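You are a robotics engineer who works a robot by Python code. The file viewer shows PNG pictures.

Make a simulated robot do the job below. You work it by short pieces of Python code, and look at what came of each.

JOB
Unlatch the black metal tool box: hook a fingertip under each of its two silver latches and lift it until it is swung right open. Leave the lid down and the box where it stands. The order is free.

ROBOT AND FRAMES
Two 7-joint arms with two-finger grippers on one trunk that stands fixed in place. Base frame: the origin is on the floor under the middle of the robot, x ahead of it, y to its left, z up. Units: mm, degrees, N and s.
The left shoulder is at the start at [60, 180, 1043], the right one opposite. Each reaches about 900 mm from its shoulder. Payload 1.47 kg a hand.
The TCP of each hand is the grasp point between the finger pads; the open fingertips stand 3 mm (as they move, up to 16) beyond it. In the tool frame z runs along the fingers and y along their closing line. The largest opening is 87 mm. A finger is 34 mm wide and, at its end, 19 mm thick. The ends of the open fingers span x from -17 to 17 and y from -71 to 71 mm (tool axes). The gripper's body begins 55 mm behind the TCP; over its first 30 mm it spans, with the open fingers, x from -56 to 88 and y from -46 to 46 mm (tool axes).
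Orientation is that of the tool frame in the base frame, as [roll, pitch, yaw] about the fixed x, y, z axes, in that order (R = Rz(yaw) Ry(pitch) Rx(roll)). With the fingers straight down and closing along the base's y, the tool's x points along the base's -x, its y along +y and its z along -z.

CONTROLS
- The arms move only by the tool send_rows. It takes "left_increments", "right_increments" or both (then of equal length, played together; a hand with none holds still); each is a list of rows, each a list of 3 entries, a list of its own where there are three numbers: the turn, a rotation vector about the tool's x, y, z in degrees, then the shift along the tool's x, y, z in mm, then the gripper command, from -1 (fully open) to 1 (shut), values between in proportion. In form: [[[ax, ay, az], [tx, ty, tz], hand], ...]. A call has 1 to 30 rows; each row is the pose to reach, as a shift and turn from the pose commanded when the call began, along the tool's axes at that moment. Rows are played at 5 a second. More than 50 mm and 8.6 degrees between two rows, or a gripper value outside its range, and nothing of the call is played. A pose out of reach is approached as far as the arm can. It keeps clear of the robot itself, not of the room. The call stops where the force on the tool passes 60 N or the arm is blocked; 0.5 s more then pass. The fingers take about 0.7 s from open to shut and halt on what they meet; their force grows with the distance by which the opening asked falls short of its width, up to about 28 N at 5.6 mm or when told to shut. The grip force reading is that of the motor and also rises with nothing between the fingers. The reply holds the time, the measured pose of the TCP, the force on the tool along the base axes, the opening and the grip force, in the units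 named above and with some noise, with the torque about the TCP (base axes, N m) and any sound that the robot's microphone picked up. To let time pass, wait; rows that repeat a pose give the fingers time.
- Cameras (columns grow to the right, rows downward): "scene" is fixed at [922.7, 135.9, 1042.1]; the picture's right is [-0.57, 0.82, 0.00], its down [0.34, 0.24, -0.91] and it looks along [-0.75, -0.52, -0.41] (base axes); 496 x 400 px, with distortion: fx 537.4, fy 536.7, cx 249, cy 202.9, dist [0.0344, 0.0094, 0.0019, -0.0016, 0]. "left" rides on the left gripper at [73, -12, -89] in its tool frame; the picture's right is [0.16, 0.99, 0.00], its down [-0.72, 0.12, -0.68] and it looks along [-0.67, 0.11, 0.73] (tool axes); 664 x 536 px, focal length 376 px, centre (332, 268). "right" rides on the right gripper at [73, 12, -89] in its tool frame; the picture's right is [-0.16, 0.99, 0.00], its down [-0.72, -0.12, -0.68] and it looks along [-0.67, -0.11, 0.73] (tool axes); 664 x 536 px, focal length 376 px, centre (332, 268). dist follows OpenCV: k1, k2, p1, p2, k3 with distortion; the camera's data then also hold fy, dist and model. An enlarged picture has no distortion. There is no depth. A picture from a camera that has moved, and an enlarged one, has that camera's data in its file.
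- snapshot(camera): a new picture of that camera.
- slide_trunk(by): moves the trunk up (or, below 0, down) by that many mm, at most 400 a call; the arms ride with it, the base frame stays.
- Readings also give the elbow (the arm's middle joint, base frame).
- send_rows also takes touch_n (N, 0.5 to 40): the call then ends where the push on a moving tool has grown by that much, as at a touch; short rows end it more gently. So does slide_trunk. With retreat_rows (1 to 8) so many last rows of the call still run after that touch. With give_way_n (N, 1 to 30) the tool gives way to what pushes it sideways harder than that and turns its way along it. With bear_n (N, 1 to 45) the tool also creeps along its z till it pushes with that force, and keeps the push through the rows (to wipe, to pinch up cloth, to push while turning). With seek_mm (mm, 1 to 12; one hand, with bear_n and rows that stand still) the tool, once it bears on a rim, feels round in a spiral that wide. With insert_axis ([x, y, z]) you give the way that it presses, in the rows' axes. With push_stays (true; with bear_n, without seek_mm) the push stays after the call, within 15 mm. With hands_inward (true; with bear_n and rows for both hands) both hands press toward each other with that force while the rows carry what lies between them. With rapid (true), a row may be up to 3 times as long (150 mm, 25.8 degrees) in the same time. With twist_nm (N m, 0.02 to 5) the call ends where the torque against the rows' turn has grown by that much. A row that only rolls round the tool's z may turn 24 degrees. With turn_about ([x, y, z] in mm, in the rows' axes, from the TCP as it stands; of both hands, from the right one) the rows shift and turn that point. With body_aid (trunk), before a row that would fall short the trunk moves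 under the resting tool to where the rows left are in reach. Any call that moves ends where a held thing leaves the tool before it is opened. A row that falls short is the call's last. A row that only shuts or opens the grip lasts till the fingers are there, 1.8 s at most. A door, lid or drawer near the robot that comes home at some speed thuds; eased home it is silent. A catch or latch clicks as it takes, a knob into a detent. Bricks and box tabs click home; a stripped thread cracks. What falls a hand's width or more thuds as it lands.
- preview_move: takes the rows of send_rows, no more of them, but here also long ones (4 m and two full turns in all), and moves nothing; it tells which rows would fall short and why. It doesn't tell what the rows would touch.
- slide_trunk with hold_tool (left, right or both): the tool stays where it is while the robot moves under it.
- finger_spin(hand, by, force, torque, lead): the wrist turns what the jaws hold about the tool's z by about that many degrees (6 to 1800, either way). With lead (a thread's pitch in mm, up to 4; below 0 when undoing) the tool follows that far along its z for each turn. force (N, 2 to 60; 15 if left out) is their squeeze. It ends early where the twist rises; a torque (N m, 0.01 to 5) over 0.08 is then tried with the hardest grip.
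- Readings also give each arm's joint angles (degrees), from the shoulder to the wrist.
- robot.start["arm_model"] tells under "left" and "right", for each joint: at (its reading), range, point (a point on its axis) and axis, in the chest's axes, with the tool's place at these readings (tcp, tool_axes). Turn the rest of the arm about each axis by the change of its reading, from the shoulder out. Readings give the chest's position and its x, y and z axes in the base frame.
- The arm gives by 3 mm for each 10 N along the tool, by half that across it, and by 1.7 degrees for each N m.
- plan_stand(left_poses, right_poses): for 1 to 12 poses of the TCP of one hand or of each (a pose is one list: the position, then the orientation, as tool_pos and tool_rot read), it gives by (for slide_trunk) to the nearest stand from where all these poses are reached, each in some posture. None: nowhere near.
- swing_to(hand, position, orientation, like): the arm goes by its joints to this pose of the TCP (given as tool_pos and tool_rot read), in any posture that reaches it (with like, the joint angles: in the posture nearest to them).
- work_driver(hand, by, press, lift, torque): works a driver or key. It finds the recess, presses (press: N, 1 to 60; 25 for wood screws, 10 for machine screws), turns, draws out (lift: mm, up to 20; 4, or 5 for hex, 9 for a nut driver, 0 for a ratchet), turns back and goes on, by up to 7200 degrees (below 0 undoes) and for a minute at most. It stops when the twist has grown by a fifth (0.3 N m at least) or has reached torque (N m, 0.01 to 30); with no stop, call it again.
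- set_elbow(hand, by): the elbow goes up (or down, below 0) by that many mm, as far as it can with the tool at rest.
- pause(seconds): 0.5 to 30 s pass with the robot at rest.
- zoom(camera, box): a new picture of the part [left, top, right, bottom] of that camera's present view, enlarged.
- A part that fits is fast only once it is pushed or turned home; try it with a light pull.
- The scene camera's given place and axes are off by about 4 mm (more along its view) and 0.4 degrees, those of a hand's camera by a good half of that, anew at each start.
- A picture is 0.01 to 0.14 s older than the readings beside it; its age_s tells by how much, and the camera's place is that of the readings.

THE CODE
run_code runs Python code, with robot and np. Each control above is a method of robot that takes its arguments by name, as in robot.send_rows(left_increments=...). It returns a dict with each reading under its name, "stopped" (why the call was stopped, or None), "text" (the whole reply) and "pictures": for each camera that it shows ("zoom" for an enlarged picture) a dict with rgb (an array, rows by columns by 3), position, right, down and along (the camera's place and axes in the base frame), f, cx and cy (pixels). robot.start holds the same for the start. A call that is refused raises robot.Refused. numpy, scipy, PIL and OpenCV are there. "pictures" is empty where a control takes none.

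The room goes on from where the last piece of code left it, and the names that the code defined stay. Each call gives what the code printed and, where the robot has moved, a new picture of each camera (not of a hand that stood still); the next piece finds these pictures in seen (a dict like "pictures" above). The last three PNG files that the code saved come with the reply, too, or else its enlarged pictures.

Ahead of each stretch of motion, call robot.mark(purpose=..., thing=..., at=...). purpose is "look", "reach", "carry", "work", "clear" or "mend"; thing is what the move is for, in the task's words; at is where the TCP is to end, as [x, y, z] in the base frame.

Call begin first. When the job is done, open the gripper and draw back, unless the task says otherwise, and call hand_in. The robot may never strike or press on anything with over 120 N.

Request:
begin()

```text
The code runs in /workdir/runs/start0.
t: 0.0
left_tool_pos: [465.0, -9.5, 726.3]
left_tool_rot: [180.0, 0.0, -180.0]
left_wrist_force: [-0.3, 0.4, -0.3]
left_torque: [0.0, 0.0, 0.02]
left_grip_width: 86.9
left_finger_force: 0.1
left_joint angles: [-36.8, 64.0, -21.6, 110.0, 4.4, 16.7, 21.2]
left_elbow: [341.4, 42.9, 1229.8]
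right_tool_pos: [186.3, -562.2, 742.3]
right_tool_rot: [180.0, -0.1, -179.9]
right_wrist_force: [0.2, -0.5, -0.2]
right_torque: [0.0, -0.03, -0.01]
right_grip_width: 86.9
right_finger_force: 0.1
right_joint angles: [67.7, 29.4, -5.4, 119.9, -16.5, 12.3, -56.4]
right_elbow: [137.2, -465.5, 1257.1]
trunk travel left (down, up): [-42.0, 188.0]
chest position: [31.0, -0.0, 1042.7]
chest axes: [[1.0, 0.0, 0.0], [0.0, 1.0, 0.0], [0.0, 0.0, 1.0]]
at 0 s; pictures: scene, right, left
```

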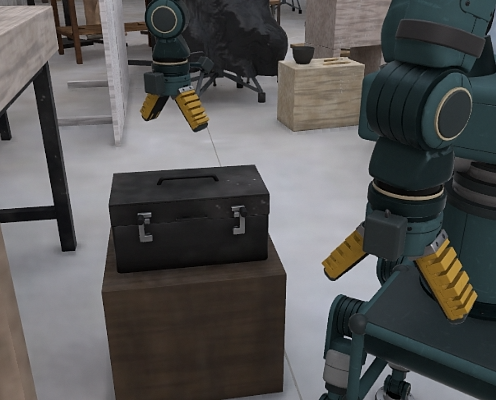

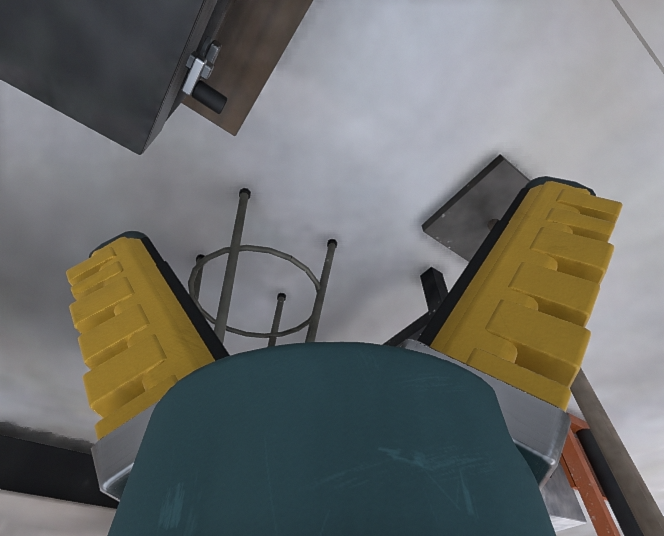

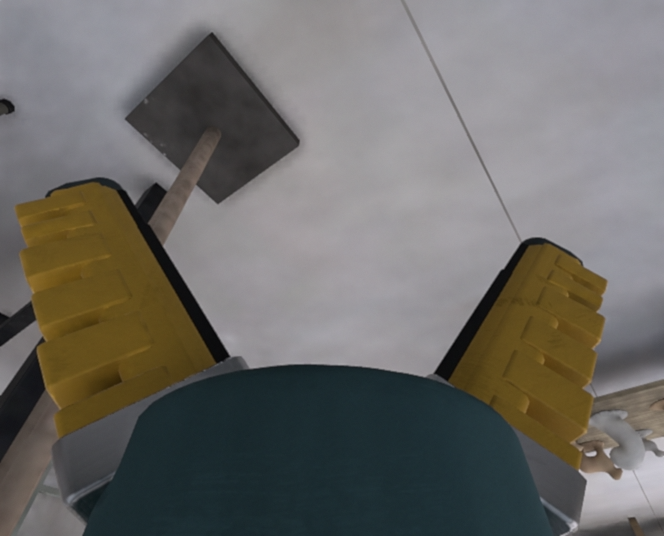

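```python
print(robot.start.keys())
print(robot.start['arm_model'])
for k,v in robot.start['pictures'].items():
    print(k,{a:(b if a!='rgb' else b.shape) for a,b in v.items()})
z1=robot.zoom(camera='scene',box=[90,140,290,300])
z2=robot.zoom(camera='scene',box=[115,195,185,255])
z3=robot.zoom(camera='scene',box=[205,190,275,250])
for z in (z1,z2,z3): print(z['text'],{a:(b if a!='rgb' else b.shape) for a,b in z['pictures']['zoom'].items()})
```

```text
dict_keys(['stopped', 'text', 't', 'left_tool_pos', 'left_tool_rot', 'left_wrist_force', 'left_torque', 'left_grip_width', 'left_finger_force', 'left_joint angles', 'left_elbow', 'right_tool_pos', 'right_tool_rot', 'right_wrist_force', 'right_torque', 'right_grip_width', 'right_finger_force', 'right_joint angles', 'right_elbow', 'trunk travel left (down, up)', 'chest position', 'chest axes', 'pictures', 'arm_model'])
{'left': {'at': [-36.83, 64.01, -21.56, 109.97, 4.4, 16.69, 21.17], 'range': [[-129.0, 129.0], [-84.0, 118.0], [-147.0, 147.0], [2.0, 147.0], [-164.0, 164.0], [-115.0, 115.0], [-172.0, 172.0]], 'point': [[30.0, 122.9, -155.6], [30.0, 179.7, 0.0], [108.6, 140.8, 65.1], [312.4, 41.2, 187.0], [373.6, 14.4, 94.7], [434.8, -9.3, -124.1], [434.8, -9.3, -194.1]], 'axis': [[0.0, 0.3429, 0.9394], [0.5994, 0.7519, -0.2745], [-0.7195, 0.3559, -0.5963], [0.4286, 0.9033, 0.022], [-0.2678, 0.1038, 0.9579], [0.3612, 0.9325, -0.0001], [0.0, 0.0, 1.0]], 'slides': [False, False, False, False, False, False, False], 'tcp': [434.8, -9.4, -316.5], 'tool_axes': [[-1.0, 0.0001, 0.0], [0.0001, 1.0, 0.0], [0.0, 0.0, -1.0]]}, 'right': {'at': [67.72, 29.37, -5.37, 119.86, -16.54, 12.25, -56.37], 'range': [[-129.0, 129.0], [-84.0, 118.0], [-147.0, 147.0], [2.0, 147.0], [-164.0, 164.0], [-115.0, 115.0], [-172.0, 172.0]], 'point': [[30.0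, -122.9, -155.6], [30.0, -179.7, 0.0], [50.3, -258.9, 72.4], [106.8, -466.9, 213.4], [130.0, -521.1, 115.9], [156.9, -561.5, -107.3], [156.9, -561.5, -177.3]], 'axis': [[0.0, 0.3429, -0.9394], [0.9254, 0.3562, 0.13], [0.1859, -0.7251, 0.6631], [0.9522, 0.2994, 0.0605], [0.1176, -0.1767, -0.9772], [0.8325, 0.554, 0.0], [0.0, 0.0, -1.0]], 'slides': [False, False, False, False, False, False, False], 'tcp': [156.9, -561.5, -299.7], 'tool_axes': [[-1.0, -0.0001, 0.0], [-0.0001, 1.0, 0.0], [0.0, 0.0, -1.0]]}}
scene {'position': array([ 922.7,  135.9, 1042.1]), 'right': array([-0.5741,  0.8188,  0.    ]), 'down': array([ 0.3396,  0.2381, -0.91  ]), 'along': array([-0.7451, -0.5224, -0.4147]), 'f': 537.4, 'cx': 249.0, 'cy': 202.9, 'fy': 536.7, 'dist': array([ 0.0344,  0.0094,  0.0019, -0.0016,  0.    ]), 'model': 'radial', 'age_s': 0.086, 'rgb': (400, 496, 3)}
right {'position': array([ 113.3, -548.9,  831.5]), 'right': array([ 0.1587,  0.9874, -0.0015]), 'down': array([ 0.7237, -0.1153,  0.6804]), 'along': array([ 0.6716, -0.1091, -0.7328]), 'f': 375.8, 'cx': 332.0, 'cy': 268.0, 'age_s': 0.08, 'rgb': (536, 664, 3)}
left {'position': array([390.5, -21.6, 816.2]), 'right': array([-1.563e-01,  9.878e-01, -1.000e-04]), 'down': array([0.7243, 0.1147, 0.6798]), 'along': array([ 0.6714,  0.1062, -0.7334]), 'f': 375.8, 'cx': 332.0, 'cy': 268.0, 'age_s': 0.11, 'rgb': (536, 664, 3)}
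2.46 times; it has an f, cx and cy of its own {'position': array([ 922.7,  135.9, 1042.1]), 'right': array([-0.5741,  0.8188,  0.    ]), 'down': array([ 0.3396,  0.2381, -0.91  ]), 'along': array([-0.7451, -0.5224, -0.4147]), 'f': 1323.9, 'cx': 392.4, 'cy': 155.1, 'age_s': 0.086, 'rgb': (394, 496, 3)}
6.57 times; it has an f, cx and cy of its own {'position': array([ 922.7,  135.9, 1042.1]), 'right': array([-0.5741,  0.8188,  0.    ]), 'down': array([ 0.3396,  0.2381, -0.91  ]), 'along': array([-0.7451, -0.5224, -0.4147]), 'f': 3528.8, 'cx': 896.1, 'cy': 52.1, 'age_s': 0.086, 'rgb': (394, 496, 3)}
6.56 times; it has an f, cx and cy of its own {'position': array([ 922.7,  135.9, 1042.1]), 'right': array([-0.5741,  0.8188,  0.    ]), 'down': array([ 0.3396,  0.2381, -0.91  ]), 'along': array([-0.7451, -0.5224, -0.4147]), 'f': 3523.9, 'cx': 306.8, 'cy': 84.9, 'age_s': 0.086, 'rgb': (394, 496, 3)}
at 0 s; pictures: 002_zoom.png, 003_zoom.png, 004_zoom.png
```

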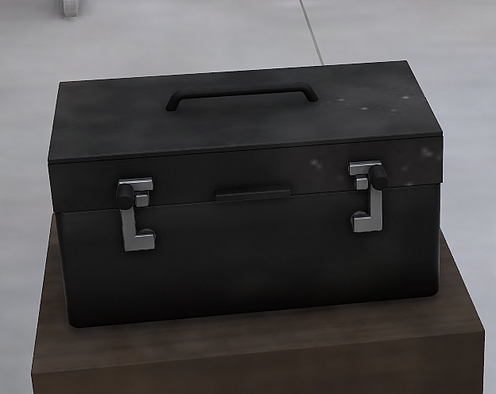

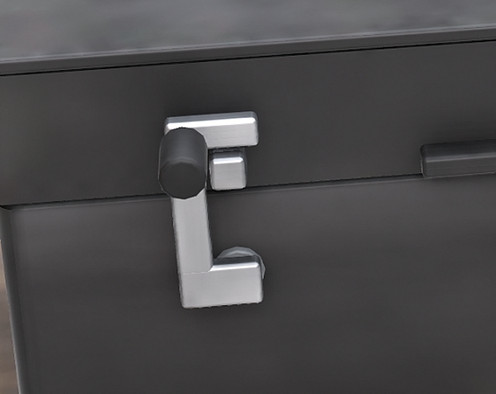

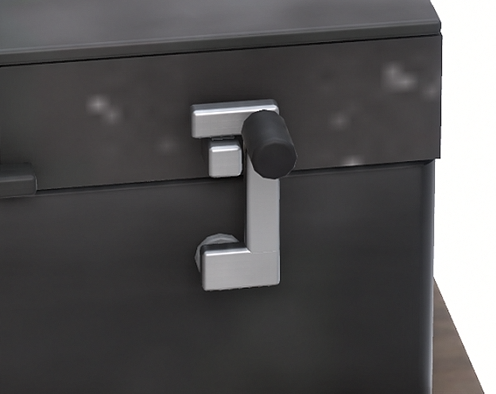

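```python
z4=robot.zoom(camera='right',box=[160,25,260,125])
z5=robot.zoom(camera='right',box=[0,0,330,200])
for z in (z4,z5): print(z['text'],{a:(b if a!='rgb' else b.shape) for a,b in z['pictures']['zoom'].items()})
```

```text
5.36 times; it has an f, cx and cy of its own {'position': array([ 113.3, -548.9,  831.5]), 'right': array([ 0.1587,  0.9874, -0.0015]), 'down': array([ 0.7237, -0.1153,  0.6804]), 'along': array([ 0.6716, -0.1091, -0.7328]), 'f': 2014.4, 'cx': 985.9, 'cy': 1302.5, 'age_s': 0.08, 'rgb': (536, 664, 3)}
2.01 times; it has an f, cx and cy of its own {'position': array([ 113.3, -548.9,  831.5]), 'right': array([ 0.1587,  0.9874, -0.0015]), 'down': array([ 0.7237, -0.1153,  0.6804]), 'along': array([ 0.6716, -0.1091, -0.7328]), 'f': 756.2, 'cx': 668.0, 'cy': 539.2, 'age_s': 0.08, 'rgb': (536, 664, 3)}
at 0 s; pictures: 005_zoom.png, 006_zoom.png
```

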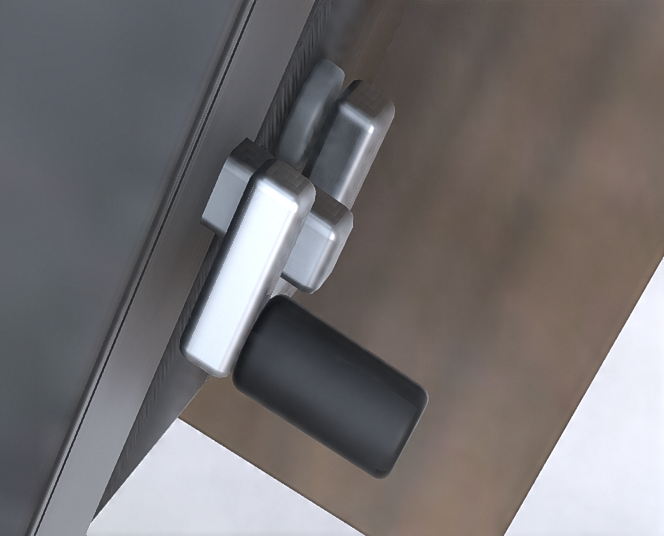

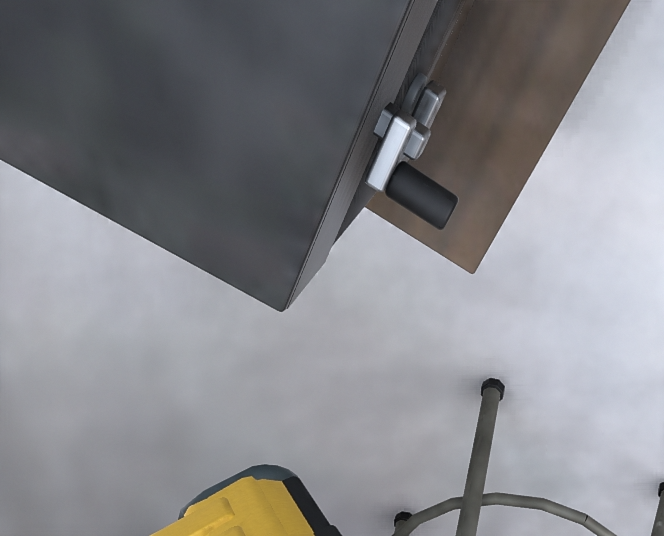

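```python
import numpy as np, cv2
from PIL import Image
from scipy.spatial.transform import Rotation as Rot
np.set_printoptions(precision=2,suppress=True)
def ray(p,u,v):
    x=(u-p['cx'])/p['f']; y=(v-p['cy'])/p.get('fy',p['f'])
    if 'dist' in p:
        K=np.array([[p['f'],0,p['cx']],[0,p['fy'],p['cy']],[0,0,1]])
        x,y=cv2.undistortPoints(np.array([[[u,v]]],float),K,p['dist'])[0,0]
    d=p['right']*x+p['down']*y+p['along']
    return np.array(p['position'],float),d/np.linalg.norm(d)
def tri(*rs):
    A=np.zeros((3,3));b=np.zeros(3)
    for o,d in rs:
        M=np.eye(3)-np.outer(d,d);A+=M;b+=M@o
    X=np.linalg.solve(A,b)
    return X,[round(float(np.linalg.norm(np.cross(X-o,d))),1) for o,d in rs]
def onz(r,z):
    o,d=r;return o+d*(z-o[2])/d[2]
def onplane(r,p0,n):
    o,d=r;return o+d*((p0-o)@n)/(d@n)
def proj(p,X):
    d=np.array(X)-p['position'];zz=d@p['along']
    return np.array([p['cx']+p['f']*(d@p['right'])/zz,p['cy']+p.get('fy',p['f'])*(d@p['down'])/zz])
Z1,Z2,Z3,Z4,Z5=[z['pictures']['zoom'] for z in (z1,z2,z3,z4,z5)]
print('corner top',tri(ray(Z1,48,160),ray(Z5,283,311)))
print('knob end',tri(ray(Z2,182,178),ray(Z4,406,437)))
print('hook tip top front',tri(ray(Z2,256,117),ray(Z4,310,188)))
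print('hook back top front',tri(ray(Z2,166,122),ray(Z4,226,378)))
print('stand corner',tri(ray(Z1,31,374),ray(Z5,474,274)))
```

```text
corner top (array([ 225.72, -723.12,  551.46]), [1.7, 1.7])
knob end (array([ 207.78, -652.  ,  523.81]), [0.2, 0.2])
hook tip top front (array([ 172.51, -651.1 ,  532.18]), [0.6, 0.6])
hook back top front (array([ 193.58, -671.96,  532.84]), [0.5, 0.5])
stand corner (array([ 291.8 , -701.37,  372.18]), [0.2, 0.2])
at 0 s; pictures: none, as the robot has not moved
```

```python
for nm,uv in dict(FL=(48,160),FR=(443,131),BL=(59,83),BR=(406,61)).items():
    print(nm,onz(ray(Z1,*uv),551.5))
print(onz(ray(Z5,283,311),551.5),onz(ray(Z5,413,0),551.5),onz(ray(Z5,0,160),551.5))
for nm,uv in dict(FL=(31,374),FR=(485,331)).items():
    print(nm,onz(ray(Z1,*uv),372.2))
print(onz(ray(Z5,474,274),372.2),onz(ray(Z5,629,0),372.2),onz(ray(Z5,366,208),372.2))
def big(p,name,box=None,s=2,grid=20):
    im=Image.fromarray(p['rgb'].astype(np.uint8))
    if box is None: box=(0,0,im.width,im.height)
    a=np.array(im.crop(box).resize(((box[2]-box[0])*s,(box[3]-box[1])*s),Image.LANCZOS)).copy()
    for u in range((box[0]//grid+1)*grid,box[2],grid):
        x=int((u-box[0]+.5)*s);cv2.line(a,(x,0),(x,8),(255,255,0),1);cv2.putText(a,str(u),(x-12,20),0,.35,(255,255,0))
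    for v in range((box[1]//grid+1)*grid,box[3],grid):
        y=int((v-box[1]+.5)*s);cv2.line(a,(0,y),(8,y),(255,255,0),1);cv2.putText(a,str(v),(10,y+4),0,.35,(255,255,0))
    Image.fromarray(a).save(name)
big(Z2,'a.png',(120,90,320,330),4)
big(Z3,'b.png',(150,80,350,320),4)
```

```text
FL [ 225.06 -726.06  551.5 ]
FR [ -30.1 -474.6  551.5]
BL [  90.99 -860.46  551.5 ]
BR [-163.76 -608.25  551.5 ]
[ 224.54 -721.26  551.5 ] [ 136.77 -631.66  551.5 ] [ 157.29 -789.97  551.5 ]
FL [ 291.84 -701.59  372.2 ]
FR [  -3.01 -406.28  372.2 ]
[ 291.66 -701.2   372.2 ] [ 168.89 -578.24  372.2 ] [ 243.15 -750.83  372.2 ]
at 0 s; pictures: a.png, b.png
```

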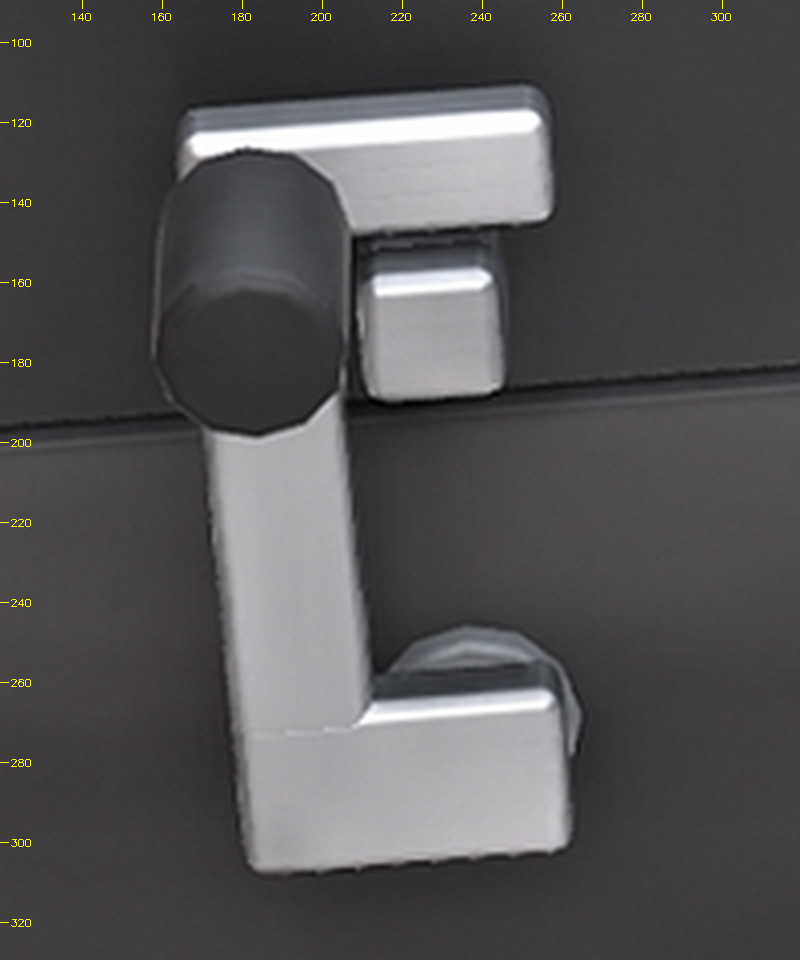

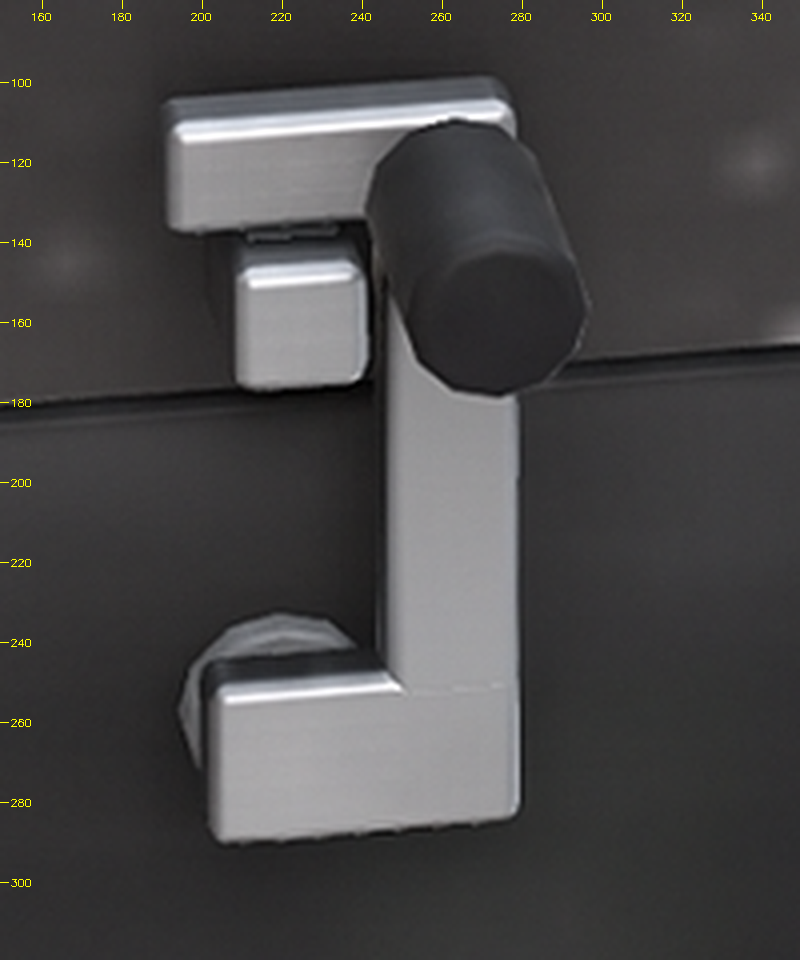

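```python
ang=np.radians(45.0)
N=np.array([np.cos(ang),np.sin(ang),0]);U=np.array([-np.sin(ang),np.cos(ang),0]);W=np.array([0,0,1.])
O=np.array([97.5,-596.0,0])
B=lambda X:np.array([(X-O)@U,(X-O)@N,X[2]])
Bi=lambda b:O+b[0]*U+b[1]*N+b[2]*W
for X in ([225.72,-723.12,551.46],[207.78,-652,523.81],[172.51,-651.1,532.18],[193.58,-671.96,532.84],[291.8,-701.37,372.18],[224.54,-721.26,551.5],[136.77,-631.66,551.5],[-30.1,-474.6,551.5],[225.06,-726.06,551.5]): print(B(np.array(X)))
ph=np.array([172.51,-651.1,532.18])
print('hook A')
for nm,uv in dict(tl=(165,124),tr=(257,118),tr2=(258,145),bl=(182,308),br=(262,302),br2=(259,263),inn=(211,267),knobbase=(182,149)).items(): print(nm,B(onplane(ray(Z2,*uv),ph,N)))
print('washer',B(onplane(ray(Z2,238,271),ph-9*N,N)))
print('knob',[B(onplane(ray(Z2,*uv),np.array([207.78,-652,523.81]),N)) for uv in ((182,178),(158,178),(206,176))])
print('hook B')
for nm,uv in dict(tl=(278,106),tr=(191,112),tr2=(191,138),bl=(280,284),br=(202,290),br2=(202,252),inn=(247,249),knobbase=(264,131)).items(): print(nm,B(onplane(ray(Z3,*uv),ph,N)))
print('washer',B(onplane(ray(Z3,220,257),ph-9*N,N)))
print('knob',[B(onplane(ray(Z3,*uv),np.array([207.78,-652,523.81]),N)) for uv in ((273,158),(250,159),(297,157))])
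print('top view')
for nm,uv,zz in (('knob end a',(430,394),523.8),('knob end b',(384,479),523.8),('knob base',(232,380),523.8),('peg end a',(354,215),520),('peg end b',(316,295),520),('peg base',(201,222),520),('peg base',(247,138),520),('hook back',(180,352),533),('hook fr',(226,379),533)):
    print(nm,B(onz(ray(Z4,*uv),zz)))
```

```text
[-180.55    0.78  551.46]
[-117.58   38.38  523.81]
[-92.    14.08 532.18]
[-121.65   14.23  532.84]
[-211.9    62.88  372.18]
[-178.4     1.26  551.5 ]
[-52.98   2.55 551.5 ]
[176.07  -4.38 551.5 ]
[-182.16   -1.77  551.5 ]
hook A
tl [-122.51   14.08  532.33]
tr [-92.26  14.08 532.05]
tr2 [-92.67  14.08 522.02]
bl [-122.69   14.08  462.62]
br [-95.73  14.08 462.41]
br2 [-95.63  14.08 477.5 ]
inn [-111.76   14.08  477.44]
knobbase [-117.73   14.08  522.65]
washer [-103.18    5.08  470.39]
knob [array([-117.44,   38.38,  523.74]), array([-125.13,   38.38,  524.4 ]), array([-109.68,   38.38,  523.8 ])]
hook B
tl [114.93  14.08 531.97]
tr [ 84.66  14.08 532.12]
tr2 [ 84.52  14.08 522.26]
bl [115.41  14.08 462.74]
br [ 87.61  14.08 462.89]
br2 [ 87.79  14.08 477.88]
inn [103.73  14.08 477.64]
knobbase [110.    14.08 522.85]
washer [ 95.46   5.08 470.65]
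knob [array([109.1 ,  38.38, 524.09]), array([101.21,  38.38, 524.37]), array([117.36,  38.38, 523.78])]
top view
knob end a [-109.97   38.58  523.8 ]
knob end b [-125.43   38.3   523.8 ]
knob base [-125.16   14.24  523.8 ]
peg end a [-95.59  19.34 520.  ]
peg end b [-108.61   19.23  520.  ]
peg base [-109.08    2.24  520.  ]
peg base [-95.21   3.46 520.  ]
hook back [-121.43    7.78  533.  ]
hook fr [-121.12   14.4   533.  ]
at 0 s; pictures: none, as the robot has not moved
```

```python
z6=robot.zoom(camera='scene',box=[310,200,490,335])
z7=robot.zoom(camera='scene',box=[125,60,225,140])
z8=robot.zoom(camera='right',box=[440,150,650,330])
Z6,Z7,Z8=[z['pictures']['zoom'] for z in (z6,z7,z8)]
```

```text
at 0 s; pictures: 007_zoom.png, 008_zoom.png, 009_zoom.png
```

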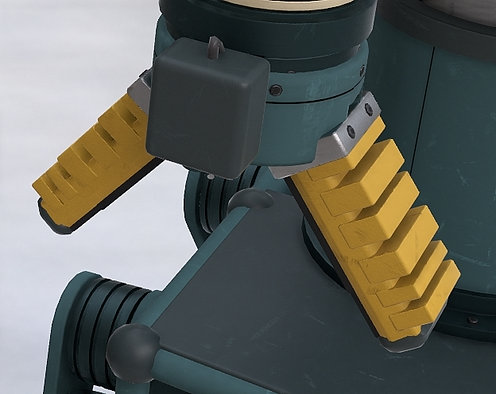

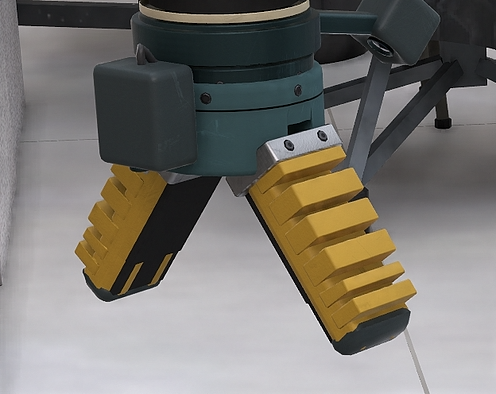

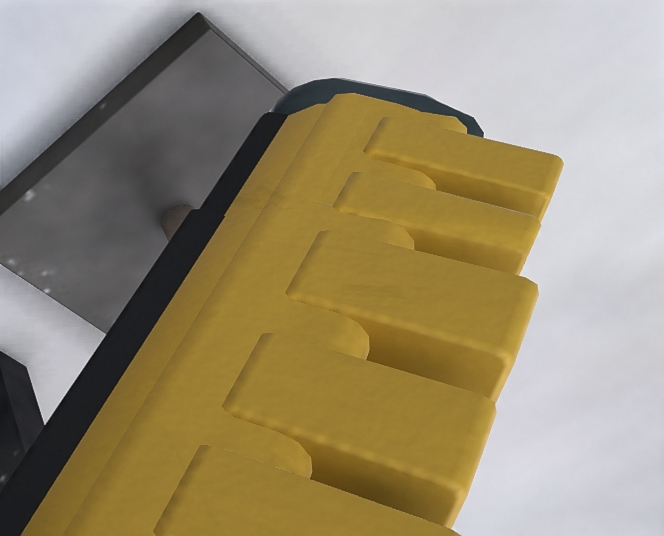

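```python
S=robot.start['pictures']['scene']
for zz in (0,300,400,500): print(zz,[onz(ray(S,*uv),zz) for uv in ((358,322),(397,265),(335,305),(400,395))])
def Rm(rpy): return Rot.from_euler('xyz',rpy,degrees=True).as_matrix()
def rpy(R): return Rot.from_matrix(R).as_euler('xyz',degrees=True)
def Rtool(t,roll=0):
    t=np.radians(t);z=-N*np.sin(t)-W*np.cos(t);x=N*np.cos(t)-W*np.sin(t)
    return np.column_stack([x,np.cross(z,x),z])@Rot.from_euler('z',roll,degrees=True).as_matrix()
cmdP=np.array(robot.start['right_tool_pos']);cmdR=Rm(robot.start['right_tool_rot'])
def rows(poses,P0=None,R0=None):
    P0=cmdP if P0 is None else P0;R0=cmdR if R0 is None else R0
    return [[Rot.from_matrix(R0.T@R).as_rotvec(degrees=True).tolist(),(R0.T@(np.array(P)-P0)).tolist(),float(g)] for P,R,g in poses]
pts=[(-80,100,560),(-80,45,530),(-160,45,490),(-140,45,440),(-140,90,480),(75,45,530),(150,45,490),(135,45,440)]
for t in (45,60,75):
  for roll in (0,180):
    R=Rtool(t,roll)
    r=robot.preview_move(right_increments=rows([(Bi(b),R,1) for b in pts]))
    print(t,roll,r['text'])
```

```text
0 [array([-407.72, -378.78,    0.  ]), array([-809.73, -405.56,    0.  ]), array([-447.84, -478.81,    0.  ]), array([-186.29, -159.96,    0.  ])]
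300 [array([ -24.72, -230.62,  300.  ]), array([-311.  , -249.68,  300.  ]), array([ -53.29, -301.85,  300.  ]), array([132.97, -74.79, 300.  ])]
400 [array([ 102.95, -181.23,  400.  ]), array([-144.75, -197.73,  400.  ]), array([  78.23, -242.86,  400.  ]), array([239.39, -46.4 , 400.  ])]
500 [array([ 230.62, -131.84,  500.  ]), array([  21.49, -145.77,  500.  ]), array([ 209.75, -183.87,  500.  ]), array([345.8 , -18.01, 500.  ])]
45 0 every row is in reach
45 180 every row is in reach
60 0 every row is in reach
60 180 every row is in reach
75 0 right hand would fall short: row 4 (row 4: the arm is stretched; short by 33.0 mm and 0.0 degrees; another posture of the arm reaches the last pose; with body_aid the robot looks for a place from which the rows are in reach)
75 180 right hand would fall short: row 4 (row 4: joint 2 at its end (1 is at the shoulder); short by 31.0 mm and 0.0 degrees; another posture of the arm reaches the last pose; with body_aid the robot looks for a place from which the rows are in reach)
at 0 s; pictures: scene
```

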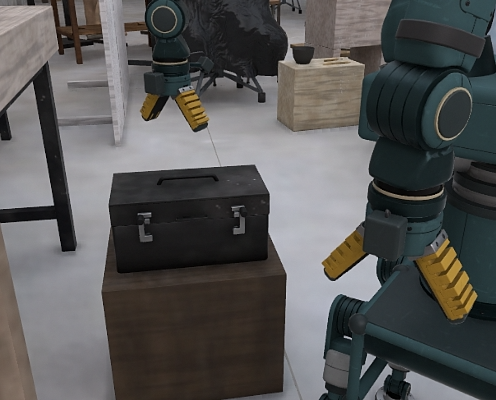

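```python
from scipy.spatial.transform import Slerp
def prof(n,a=3):
    v=np.minimum(np.minimum(np.arange(1,n+1),np.arange(n,0,-1)),a).astype(float);return np.cumsum(v)/v.sum()
RT=Rtool(35)
def show(r):
    print('stopped',r['stopped'],'t',r['t'],'box',B(np.array(r['right_tool_pos'])),'rot',r['right_tool_rot'],'F',r['right_wrist_force'],'grip',r['right_grip_width'],r['right_finger_force'])
goal=Bi((-80,66,545))
sl=Slerp([0,1],Rot.from_matrix([cmdR,RT]))
ps=[(cmdP+(goal-cmdP)*s,sl(min(s,1)).as_matrix(),min(1,-1+4*s)) for s in prof(20)]
rw=rows(ps)
pv=robot.preview_move(right_increments=rw);print(pv['text'])
if 'every row' in pv['text']:
    robot.mark(purpose='reach',thing='far silver latch of the tool box',at=goal.tolist())
    r=robot.send_rows(right_increments=rw);print(r['text']);show(r)
    cmdP,cmdR=goal,RT
```

```text
every row is in reach
t: 4.3
left_tool_pos: [465.0, -9.6, 726.3]
left_tool_rot: [180.0, 0.0, -180.0]
left_wrist_force: [-0.2, -0.3, 0.7]
left_torque: [-0.01, 0.01, -0.01]
left_grip_width: 86.9
left_finger_force: 0.1
left_joint angles: [-36.9, 63.9, -21.6, 110.0, 4.4, 16.8, 21.2]
left_elbow: [344.0, 39.1, 1230.4]
right_tool_pos: [201.5, -605.0, 547.0]
right_tool_rot: [-180.0, 35.1, 45.1]
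right_wrist_force: [-0.7, -0.4, 0.2]
right_torque: [-0.03, 0.0, -0.01]
right_grip_width: 0.3
right_finger_force: 18.1
right_joint angles: [50.9, 68.8, -16.8, 94.3, 81.2, -30.6, -0.5]
right_elbow: [273.5, -477.5, 1038.0]
right joints allow a turn about the tool's z of: [180.0, -170.0]
trunk travel left (down, up): [-42.0, 188.0]
chest position: [29.1, 1.1, 1042.1]
chest axes: [[1.0, 0.0, 0.0], [0.0, 1.0, 0.0001], [0.0, -0.0001, 1.0]]
stopped None t 4.3 box [-79.9   67.18 547.  ] rot [-180.0, 35.1, 45.1] F [-0.7, -0.4, 0.2] grip 0.3 18.1
at 4 s; pictures: scene, right
```

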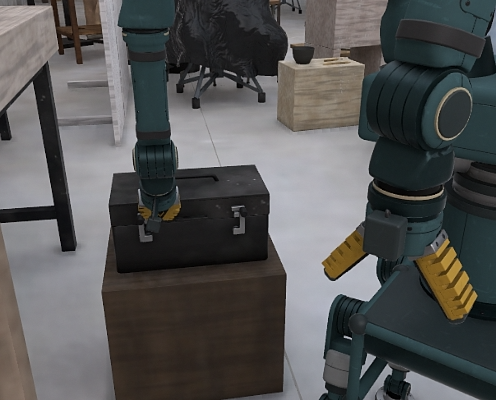

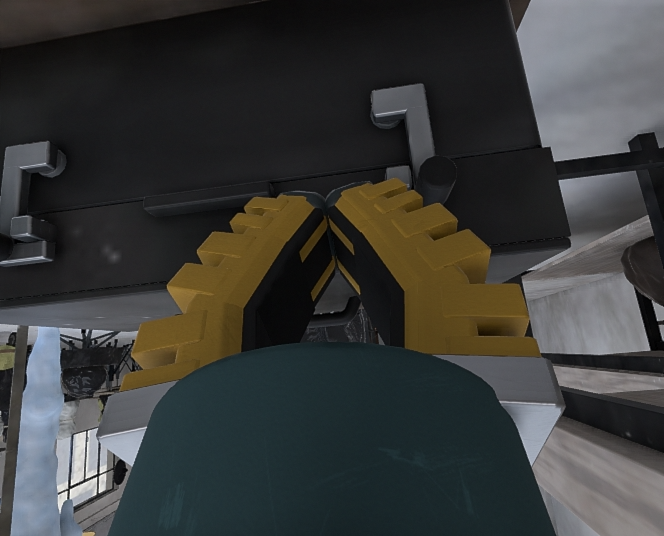

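```python
H1=seen['right'];r1=r
za=robot.zoom(camera='right',box=[230,140,470,300])['pictures']['zoom']
zb=robot.zoom(camera='right',box=[340,70,500,215])['pictures']['zoom']
zc=robot.zoom(camera='right',box=[0,130,170,275])['pictures']['zoom']
for p in (H1,za,zb,zc): print({a:(b if a!='rgb' else b.shape) for a,b in p.items()})
for nm,b in dict(knobA=(-117.6,38.4,523.8),blA=(-122.7,14.1,462.6),brA=(-95.7,14.1,462.4)).items(): print(nm,proj(zb,Bi(b)))
for nm,b in dict(blB=(115.4,14.1,462.7),brB=(87.6,14.1,462.9),trB=(84.7,14.1,532.1)).items(): print(nm,proj(zc,Bi(b)))
```

```text
{'position': array([ 288.4, -532.7,  576.3]), 'right': array([ 0.61, -0.79,  0.09]), 'down': array([-0.23, -0.06,  0.97]), 'along': array([-0.76, -0.61, -0.22]), 'f': 375.8, 'cx': 332.0, 'cy': 268.0, 'age_s': 0.097, 'rgb': (536, 664, 3)}
{'position': array([ 288.4, -532.7,  576.3]), 'right': array([ 0.61, -0.79,  0.09]), 'down': array([-0.23, -0.06,  0.97]), 'along': array([-0.76, -0.61, -0.22]), 'f': 1039.8, 'cx': 282.2, 'cy': 400.8, 'age_s': 0.097, 'rgb': (536, 664, 3)}
{'position': array([ 288.4, -532.7,  576.3]), 'right': array([ 0.61, -0.79,  0.09]), 'down': array([-0.23, -0.06,  0.97]), 'along': array([-0.76, -0.61, -0.22]), 'f': 1389.2, 'cx': 6.7, 'cy': 731.9, 'age_s': 0.097, 'rgb': (536, 664, 3)}
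{'position': array([ 288.4, -532.7,  576.3]), 'right': array([ 0.61, -0.79,  0.09]), 'down': array([-0.23, -0.06,  0.97]), 'along': array([-0.76, -0.61, -0.22]), 'f': 1389.2, 'cx': 1227.3, 'cy': 510.1, 'age_s': 0.097, 'rgb': (536, 664, 3)}
knobA [391.19 490.78]
blA [334.01 118.28]
brA [128.39 150.01]
blB [-62.3  157.22]
brB [105.85 131.39]
trB [ 82.35 593.06]
at 4 s; pictures: 020_zoom.png, 021_zoom.png, 022_zoom.png
```

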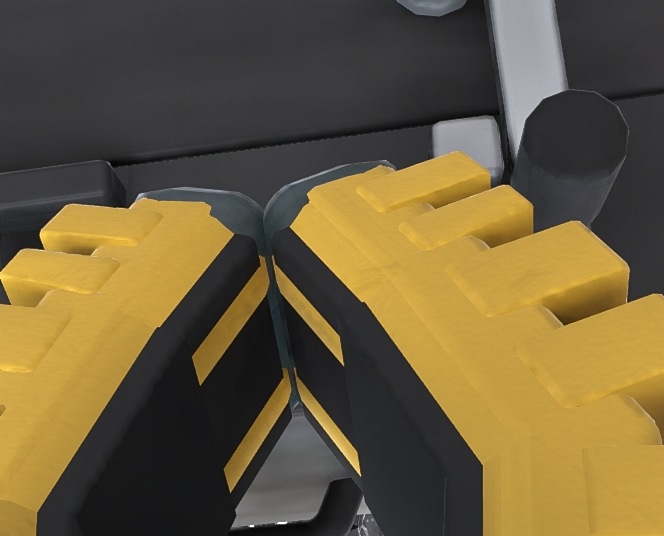

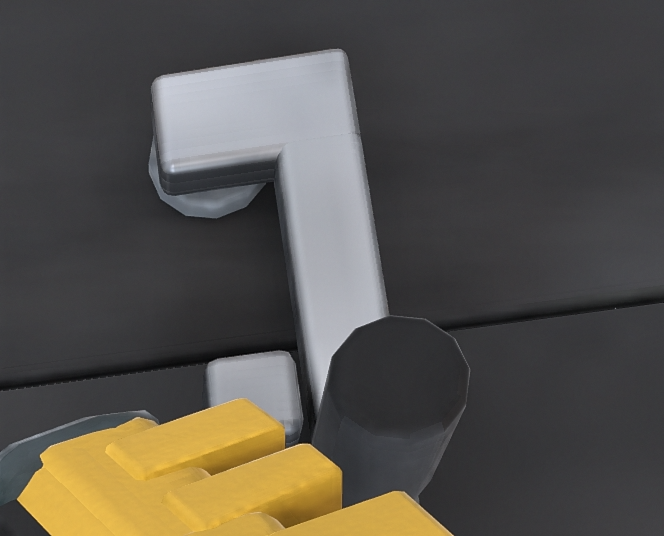

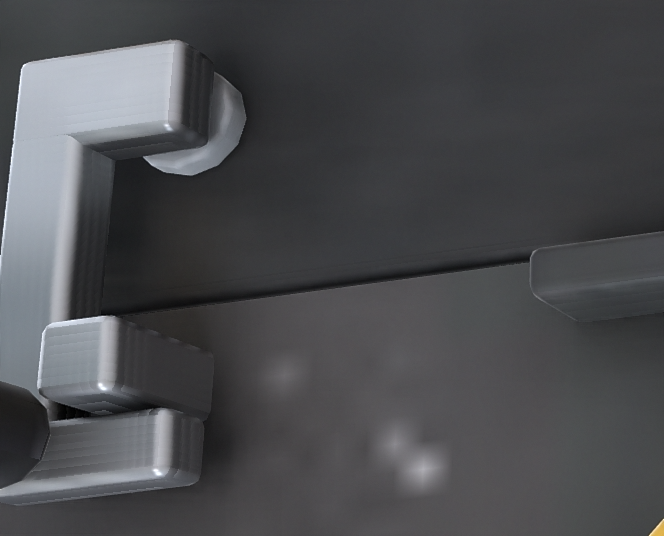

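```python
from scipy.optimize import least_squares
P0m=dict(knob=(14.5,24.3,53),bl=(19.5,0,-7.5),br=(-7.5,0,-7.5),br2=(-7.5,0,7.5),inn=(8.5,0,7.5),tr=(-11,0,62),tr2=(-11,0,52),tl=(19.5,0,62),peg=(0,5.2,45),lidc=(77,-13,81),lidb=(77,-13,37))
names=list(P0m)
obs=[(Z2,'s',-1,dict(knob=(182,178),bl=(182,308),br=(262,302),br2=(259,263),inn=(211,267),tr=(257,118),tr2=(258,145),tl=(165,124),peg=(228,173))),
(Z3,'s',1,dict(knob=(273,158),tl=(278,106),tr=(191,112),tr2=(191,138),bl=(280,284),br=(202,290),br2=(202,252),inn=(247,249),peg=(225,161))),
(Z1,'s',-1,dict(lidc=(48,160),lidb=(53,212))),(Z1,'s',1,dict(lidc=(443,131),lidb=(442,183))),
(Z4,'h',-1,dict(knob=(406,437),tr=(312,186),tl=(226,380),br2=(381,117))),(Z5,'h',-1,dict(lidc=(283,311),lidb=(326,261))),
(zb,'h',-1,dict(knob=(400,378),bl=(346,47),br=(153,77),br2=(165,168),inn=(283,147))),
(zc,'h',1,dict(bl=(22,62),br=(180,39),br2=(174,126),inn=(76,138),tr=(161,474),tr2=(165,408),peg=(74,354))),
(H1,'h',-1,dict(lidb=(551,148),lidc=(571,245)))]
def pert(p,e):
    M=np.column_stack([p['right'],p['down'],p['along']]);M2=M@Rot.from_rotvec(e[3:],degrees=True).as_matrix()
    q=dict(p);q['position']=p['position']+M@e[:3];q['right'],q['down'],q['along']=M2.T;return q
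def world(x,nm,sg):
    a=np.radians(x[3]);n=np.array([np.cos(a),np.sin(a),0]);u=np.array([-np.sin(a),np.cos(a),0])
    i=names.index(nm);q=np.array(P0m[nm])+x[17+3*i:20+3*i]
    return x[:3]+sg*(x[4]+q[0])*u+q[1]*n+q[2]*W
def res(x,verbose=False):
    out=[]
    for p,k,sg,d in obs:
        q=pert(p,x[5:11] if k=='s' else x[11:17])
        for nm,uv in d.items():
            X=world(x,nm,sg);dist=np.linalg.norm(X-q['position'])
            e=(proj(q,X)-uv)*dist/p['f']
            if verbose: print(k,sg,nm,e)
            out+=list(e/(1.0 if 'lid' in nm else .5))
    out+=list(x[5:8]/np.array([4,4,8]))+list(x[8:11]/.4)+list(x[11:14]/2.2)+list(x[14:17]/.25)
    for i,nm in enumerate(names):
        out+=list(x[17+3*i:20+3*i]/(np.array([4,4,4]) if 'lid' in nm else np.array([1,.2 if P0m[nm][1]==0 else 2,1])))
    return np.array(out)
x0=np.r_[Bi((-4,14,465)),45,99.3,np.zeros(12+3*len(names))]
sol=least_squares(res,x0);x=sol.x
sd=np.sqrt(np.diag(np.linalg.inv(sol.jac.T@sol.jac)))
print(x[:17],sd[:17],sol.cost,B(x[:3]));res(x,True)
for nm in names: print(nm,B(world(x,nm,-1)),B(world(x,nm,1)))
# fingertip outline in tool frame
Rt=Rm(r1['right_tool_rot']);Pt=np.array(r1['right_tool_pos'])
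for e in (np.zeros(6),x[11:17]):
  q=pert(za,e)
  for nm,uv,xx in (('gap near',(264,215),15),('gap far',(297,408),-15),('capR',(390,162),14),('capL',(140,195),14),('capRin',(290,183),13),('capLin',(235,192),13),('rib1R',(458,151),17),('rib1L',(68,205),17),('rib2R',(508,185),17),('rib2L',(22,250),17),('rib3R',(580,221),17),('rib3Rb',(629,262),17)):
    print(nm,Rt.T@(onplane(ray(q,*uv),Pt+Rt[:,0]*xx,Rt[:,0])-Pt))
```

```text
[ 110.3  -594.98  451.7    44.7   100.05   -1.71    3.13    2.44   -0.57
   -0.11    0.07   -0.3    -1.18   -3.61    0.21    0.13   -0.41] [1.14 0.35 2.3  0.26 0.67 3.43 3.5  5.98 0.17 0.17 0.12 1.   1.88 1.29
 0.18 0.2  0.12] 25.93364869536168 [ -8.32   9.77 451.7 ]
s -1 knob [-0.21 -0.09]
s -1 bl [ 0.13 -0.13]
s -1 br [ 0.17 -0.4 ]
s -1 br2 [ 0.13 -0.07]
s -1 inn [0.09 0.16]
s -1 tr [0.17 0.09]
s -1 tr2 [ 0.02 -0.14]
s -1 tl [-0.44  0.21]
s -1 peg [-0.12  0.17]
s 1 knob [0.44 0.09]
s 1 tl [ 0.06 -0.29]
s 1 tr [-0.59  0.12]
s 1 tr2 [ 0.14 -0.01]
s 1 bl [-0.4  -0.01]
s 1 br [ 0.32 -0.01]
s 1 br2 [-0.01  0.23]
s 1 inn [0.3  0.26]
s 1 peg [-0.23  0.14]
s -1 lidc [-0.18 -0.35]
s -1 lidb [ 0.57 -0.17]
s 1 lidc [-0.57  0.52]
s 1 lidb [ 0.27 -1.04]
h -1 knob [ 0.28 -0.85]
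h -1 tr [-0.57  1.08]
h -1 tl [-0.28 -0.75]
h -1 br2 [0.4  0.55]
h -1 lidc [ 0.18 -1.14]
h -1 lidb [ 0.2  -0.42]
h -1 knob [ 0.32 -0.14]
h -1 bl [ 0.13 -0.27]
h -1 br [-0.12 -0.17]
h -1 br2 [-0.3   0.16]
h -1 inn [-0.33  0.38]
h 1 bl [-0.23  0.17]
h 1 br [-0.04 -0.07]
h 1 br2 [-0.15  0.08]
h 1 inn [-0.14  0.2 ]
h 1 tr [ 0.47 -0.26]
h 1 tr2 [ 0.13 -0.15]
h 1 peg [-0.04  0.3 ]
h -1 lidb [ 0.39 -0.48]
h -1 lidc [1.12 0.31]
knob [-122.69   35.14  506.61] [105.77  36.33 506.61]
bl [-128.01    9.11  443.72] [111.36  10.35 443.72]
br [-100.75    9.28  443.82] [ 84.1   10.24 443.82]
br2 [-100.66    9.14  458.68] [ 84.01  10.1  458.68]
inn [-116.98    9.21  458.45] [100.33  10.34 458.45]
tr [-97.02   9.34 513.84] [ 80.37  10.27 513.84]
tr2 [-97.6    9.33 503.94] [ 80.95  10.26 503.94]
tl [-128.1     9.29  514.11] [111.46  10.53 514.11]
peg [-108.39   13.95  496.26] [ 91.69  14.99 496.26]
lidc [-187.55   -3.84  535.42] [171.03  -1.98 535.42]
lidb [-188.06   -3.14  483.44] [171.53  -1.26 483.44]
gap near [15.   -1.13  7.48]
gap far [-15.    -2.03   8.81]
capR [14.   13.1  16.51]
capL [ 14.   -16.14  17.05]
capRin [13.    1.46 16.71]
capLin [13.   -5.   16.43]
rib1R [17.   20.31 11.64]
rib1L [ 17.   -23.13  11.91]
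rib2R [17.   24.36  3.62]
rib2L [ 17.   -26.98   3.96]
rib3R [17.   29.87 -4.37]
rib3Rb [ 17.    32.66 -11.73]
gap near [15.   -1.44 11.7 ]
gap far [-15.    -1.93  11.26]
capR [14.   13.64 21.47]
capL [ 14.   -17.33  21.58]
capRin [13.    1.3  21.39]
capLin [13.   -5.53 21.  ]
rib1R [17.   21.33 16.68]
rib1L [ 17.   -24.8   16.29]
rib2R [17.   25.66  8.13]
rib2L [ 17.   -28.82   7.76]
rib3R [17.   31.56 -0.36]
rib3Rb [17.   34.55 -8.21]
at 4 s; pictures: none, as the robot has not moved
```

```python
PIV={-1:np.array([-108.4,452.5]),1:np.array([91.7,452.5])};RK=56.7
def tcp_at(sg,phi,n=41,gap=0):
    f=np.radians(phi);k=RK*np.array([np.sin(f),np.cos(f)])
    g=np.radians(np.clip(phi,22,90));t=np.array([np.cos(g),-np.sin(g)])
    c=np.array([np.interp(phi,[15,35,55,75,95,130],[23,21.5,18,14,10,7]),np.interp(phi,[15,35,55,75,95,130],[-8,-10.8,-13.8,-16.4,-16.6,-16.6])])
    q=k-(8+gap)*t-c
    return np.array([PIV[sg][0]+sg*q[0],n,PIV[sg][1]+q[1]])
def go(bs,**kw):
    global cmdP
    rw=rows([(Bi(b),RT,1) for b in bs])
    r=robot.send_rows(right_increments=rw,**kw);show(r)
    print([l for l in r['text'].split('\n') if not l.startswith(('left','right_','chest','trunk'))])
    cmdP=Bi(bs[-1]) if not r['stopped'] else np.array(r['right_tool_pos'])
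    return r
b0=B(cmdP);b1=tcp_at(-1,14.5,gap=4)
path=[b0+(b1-b0)*s for s in np.linspace(0,1,9)[1:]]+[tcp_at(-1,p) for p in np.arange(15,51,5)]
print(np.array(path))
robot.mark(purpose='work',thing='far silver latch of the tool box',at=Bi(path[-1]).tolist())
r=go(path,touch_n=6)
```

```text
[[ -81.06   62.88  541.86]
 [ -82.12   59.75  538.72]
 [ -83.18   56.63  535.58]
 [ -84.24   53.5   532.44]
 [ -85.29   50.38  529.31]
 [ -86.35   47.25  526.17]
 [ -87.41   44.13  523.03]
 [ -88.47   41.    519.89]
 [ -92.66   41.    518.26]
 [ -97.75   41.    517.48]
 [-102.86   41.    516.67]
 [-107.95   41.    515.7 ]
 [-112.87   41.    514.33]
 [-118.09   41.    512.63]
 [-123.09   41.    510.55]
 [-127.82   41.    508.12]]
stopped None t 8.0 box [-127.35   41.22  508.5 ] rot [-180.0, 34.9, 45.1] F [0.1, 0.9, -0.3] grip 0.3 18.2
['t: 8.0', "right joints allow a turn about the tool's z of: [230.0, -150.0]"]
at 8 s; pictures: scene, right
```

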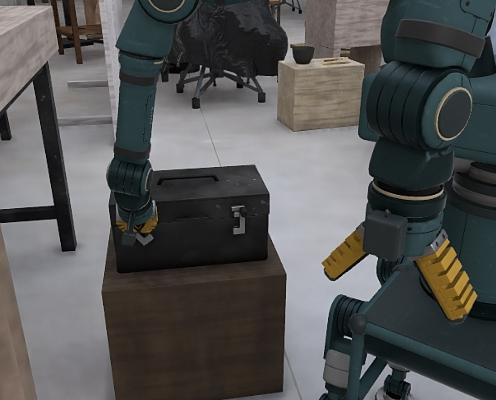

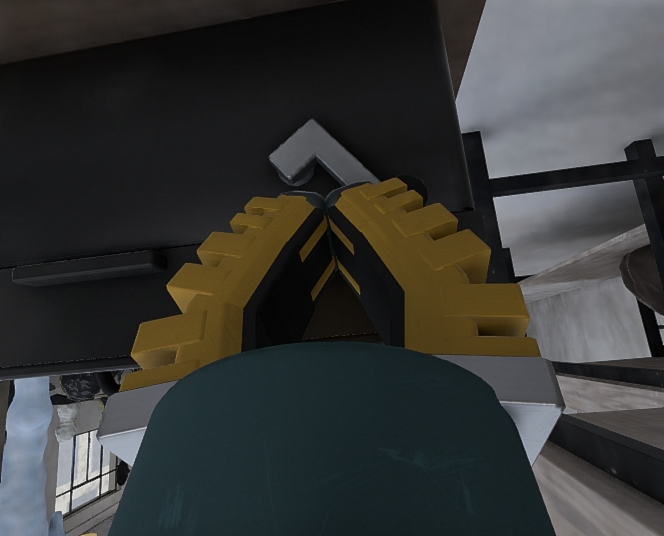

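```python
H2=seen['right']
zd=robot.zoom(camera='right',box=[255,100,445,250])['pictures']['zoom']
q=pert(H2,x[11:17]);pf=Bi((-108.4,9.3,452))
for nm,uv in dict(bl=(312,118),br=(268,157),edge=(379,181),inn=(317,153)).items(): print(nm,B(onplane(ray(q,*uv),pf,N)))
print('knob',B(onplane(ray(q,408,194),Bi((0,35.2,0)),N)))
```

```text
bl [-120.62    9.3   435.3 ]
br [-99.38   9.3  451.51]
edge [-147.03    9.3   470.02]
inn [-121.59    9.3   452.95]
knob [-155.06   35.2   488.26]
at 8 s; pictures: 025_zoom.png
```

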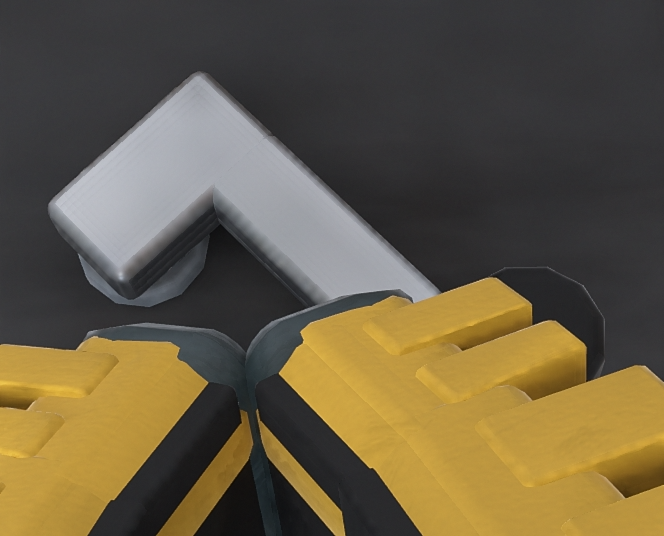

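```python
phis=[55,60,65,70,75,80,85,89,92]+list(np.arange(94,135,2))
path=[tcp_at(-1,p,n=np.interp(p,[50,80],[41,39])) for p in phis]
print(len(path),robot.preview_move(right_increments=rows([(Bi(b),RT,1) for b in path]))['text'])
robot.mark(purpose='work',thing='far silver latch of the tool box',at=Bi(path[-1]).tolist())
r=go(path,touch_n=4)
```

```text
30 every row is in reach
stopped stopped in row 20 (right hand): the force on the tool changed by as much as was asked; the commanded pose now lies on the row's line, as far along as the tool got t 12.5 box [-153.8    41.08  460.7 ] rot [-180.0, 35.1, 45.0] F [0.3, 1.8, 0.4] grip 0.3 19.2
['t: 12.5', "right joints allow a turn about the tool's z of: [230.0, -140.0]", "stopped in row 20 (right hand): the force on the tool changed by as much as was asked; the commanded pose now lies on the row's line, as far along as the tool got"]
at 12 s; pictures: scene, right
```

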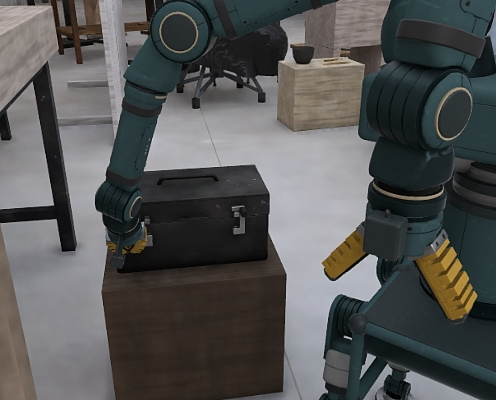

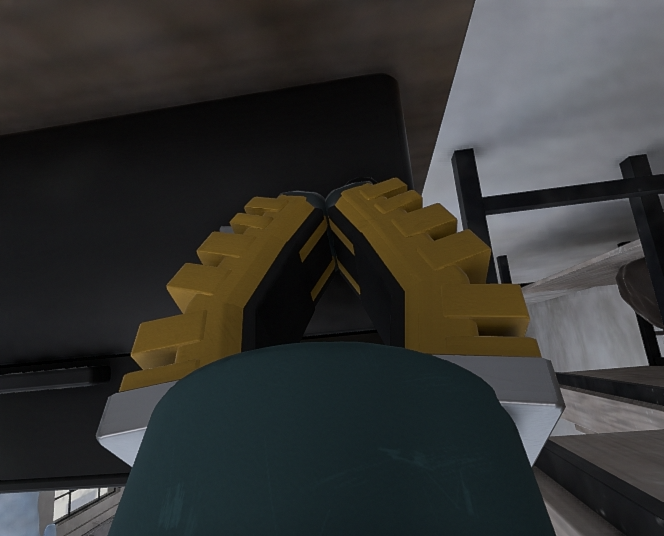

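```python
H3=seen['right'];r3=r
ze=robot.zoom(camera='right',box=[200,110,440,270])['pictures']['zoom']
zf=robot.zoom(camera='scene',box=[90,200,180,280])['pictures']['zoom']
print(r['right_torque'],r['right_joint angles'])
q=pert(ze,x[11:17])
for p in (90,95,100,105,110,115):
    f=np.radians(p);print(p,proj(q,Bi((-108.4-RK*np.sin(f),35.2,451.7+RK*np.cos(f)))),proj(q,Bi((-108.4-RK*np.sin(f),35.2,451.7-8+RK*np.cos(f)))))
```

```text
[0.01, -0.01, 0.01] [60.7, 85.3, -8.2, 58.9, 100.5, -35.9, -31.9]
90 [476.27 380.8 ] [469.24 319.03]
95 [470.15 342.66] [463.26 281.94]
100 [460.68 305.91] [453.98 246.2 ]
105 [448.05 270.8 ] [441.58 212.09]
110 [432.43 237.57] [426.22 179.83]
115 [414.04 206.44] [408.12 149.62]
at 12 s; pictures: 029_zoom.png, 030_zoom.png
```

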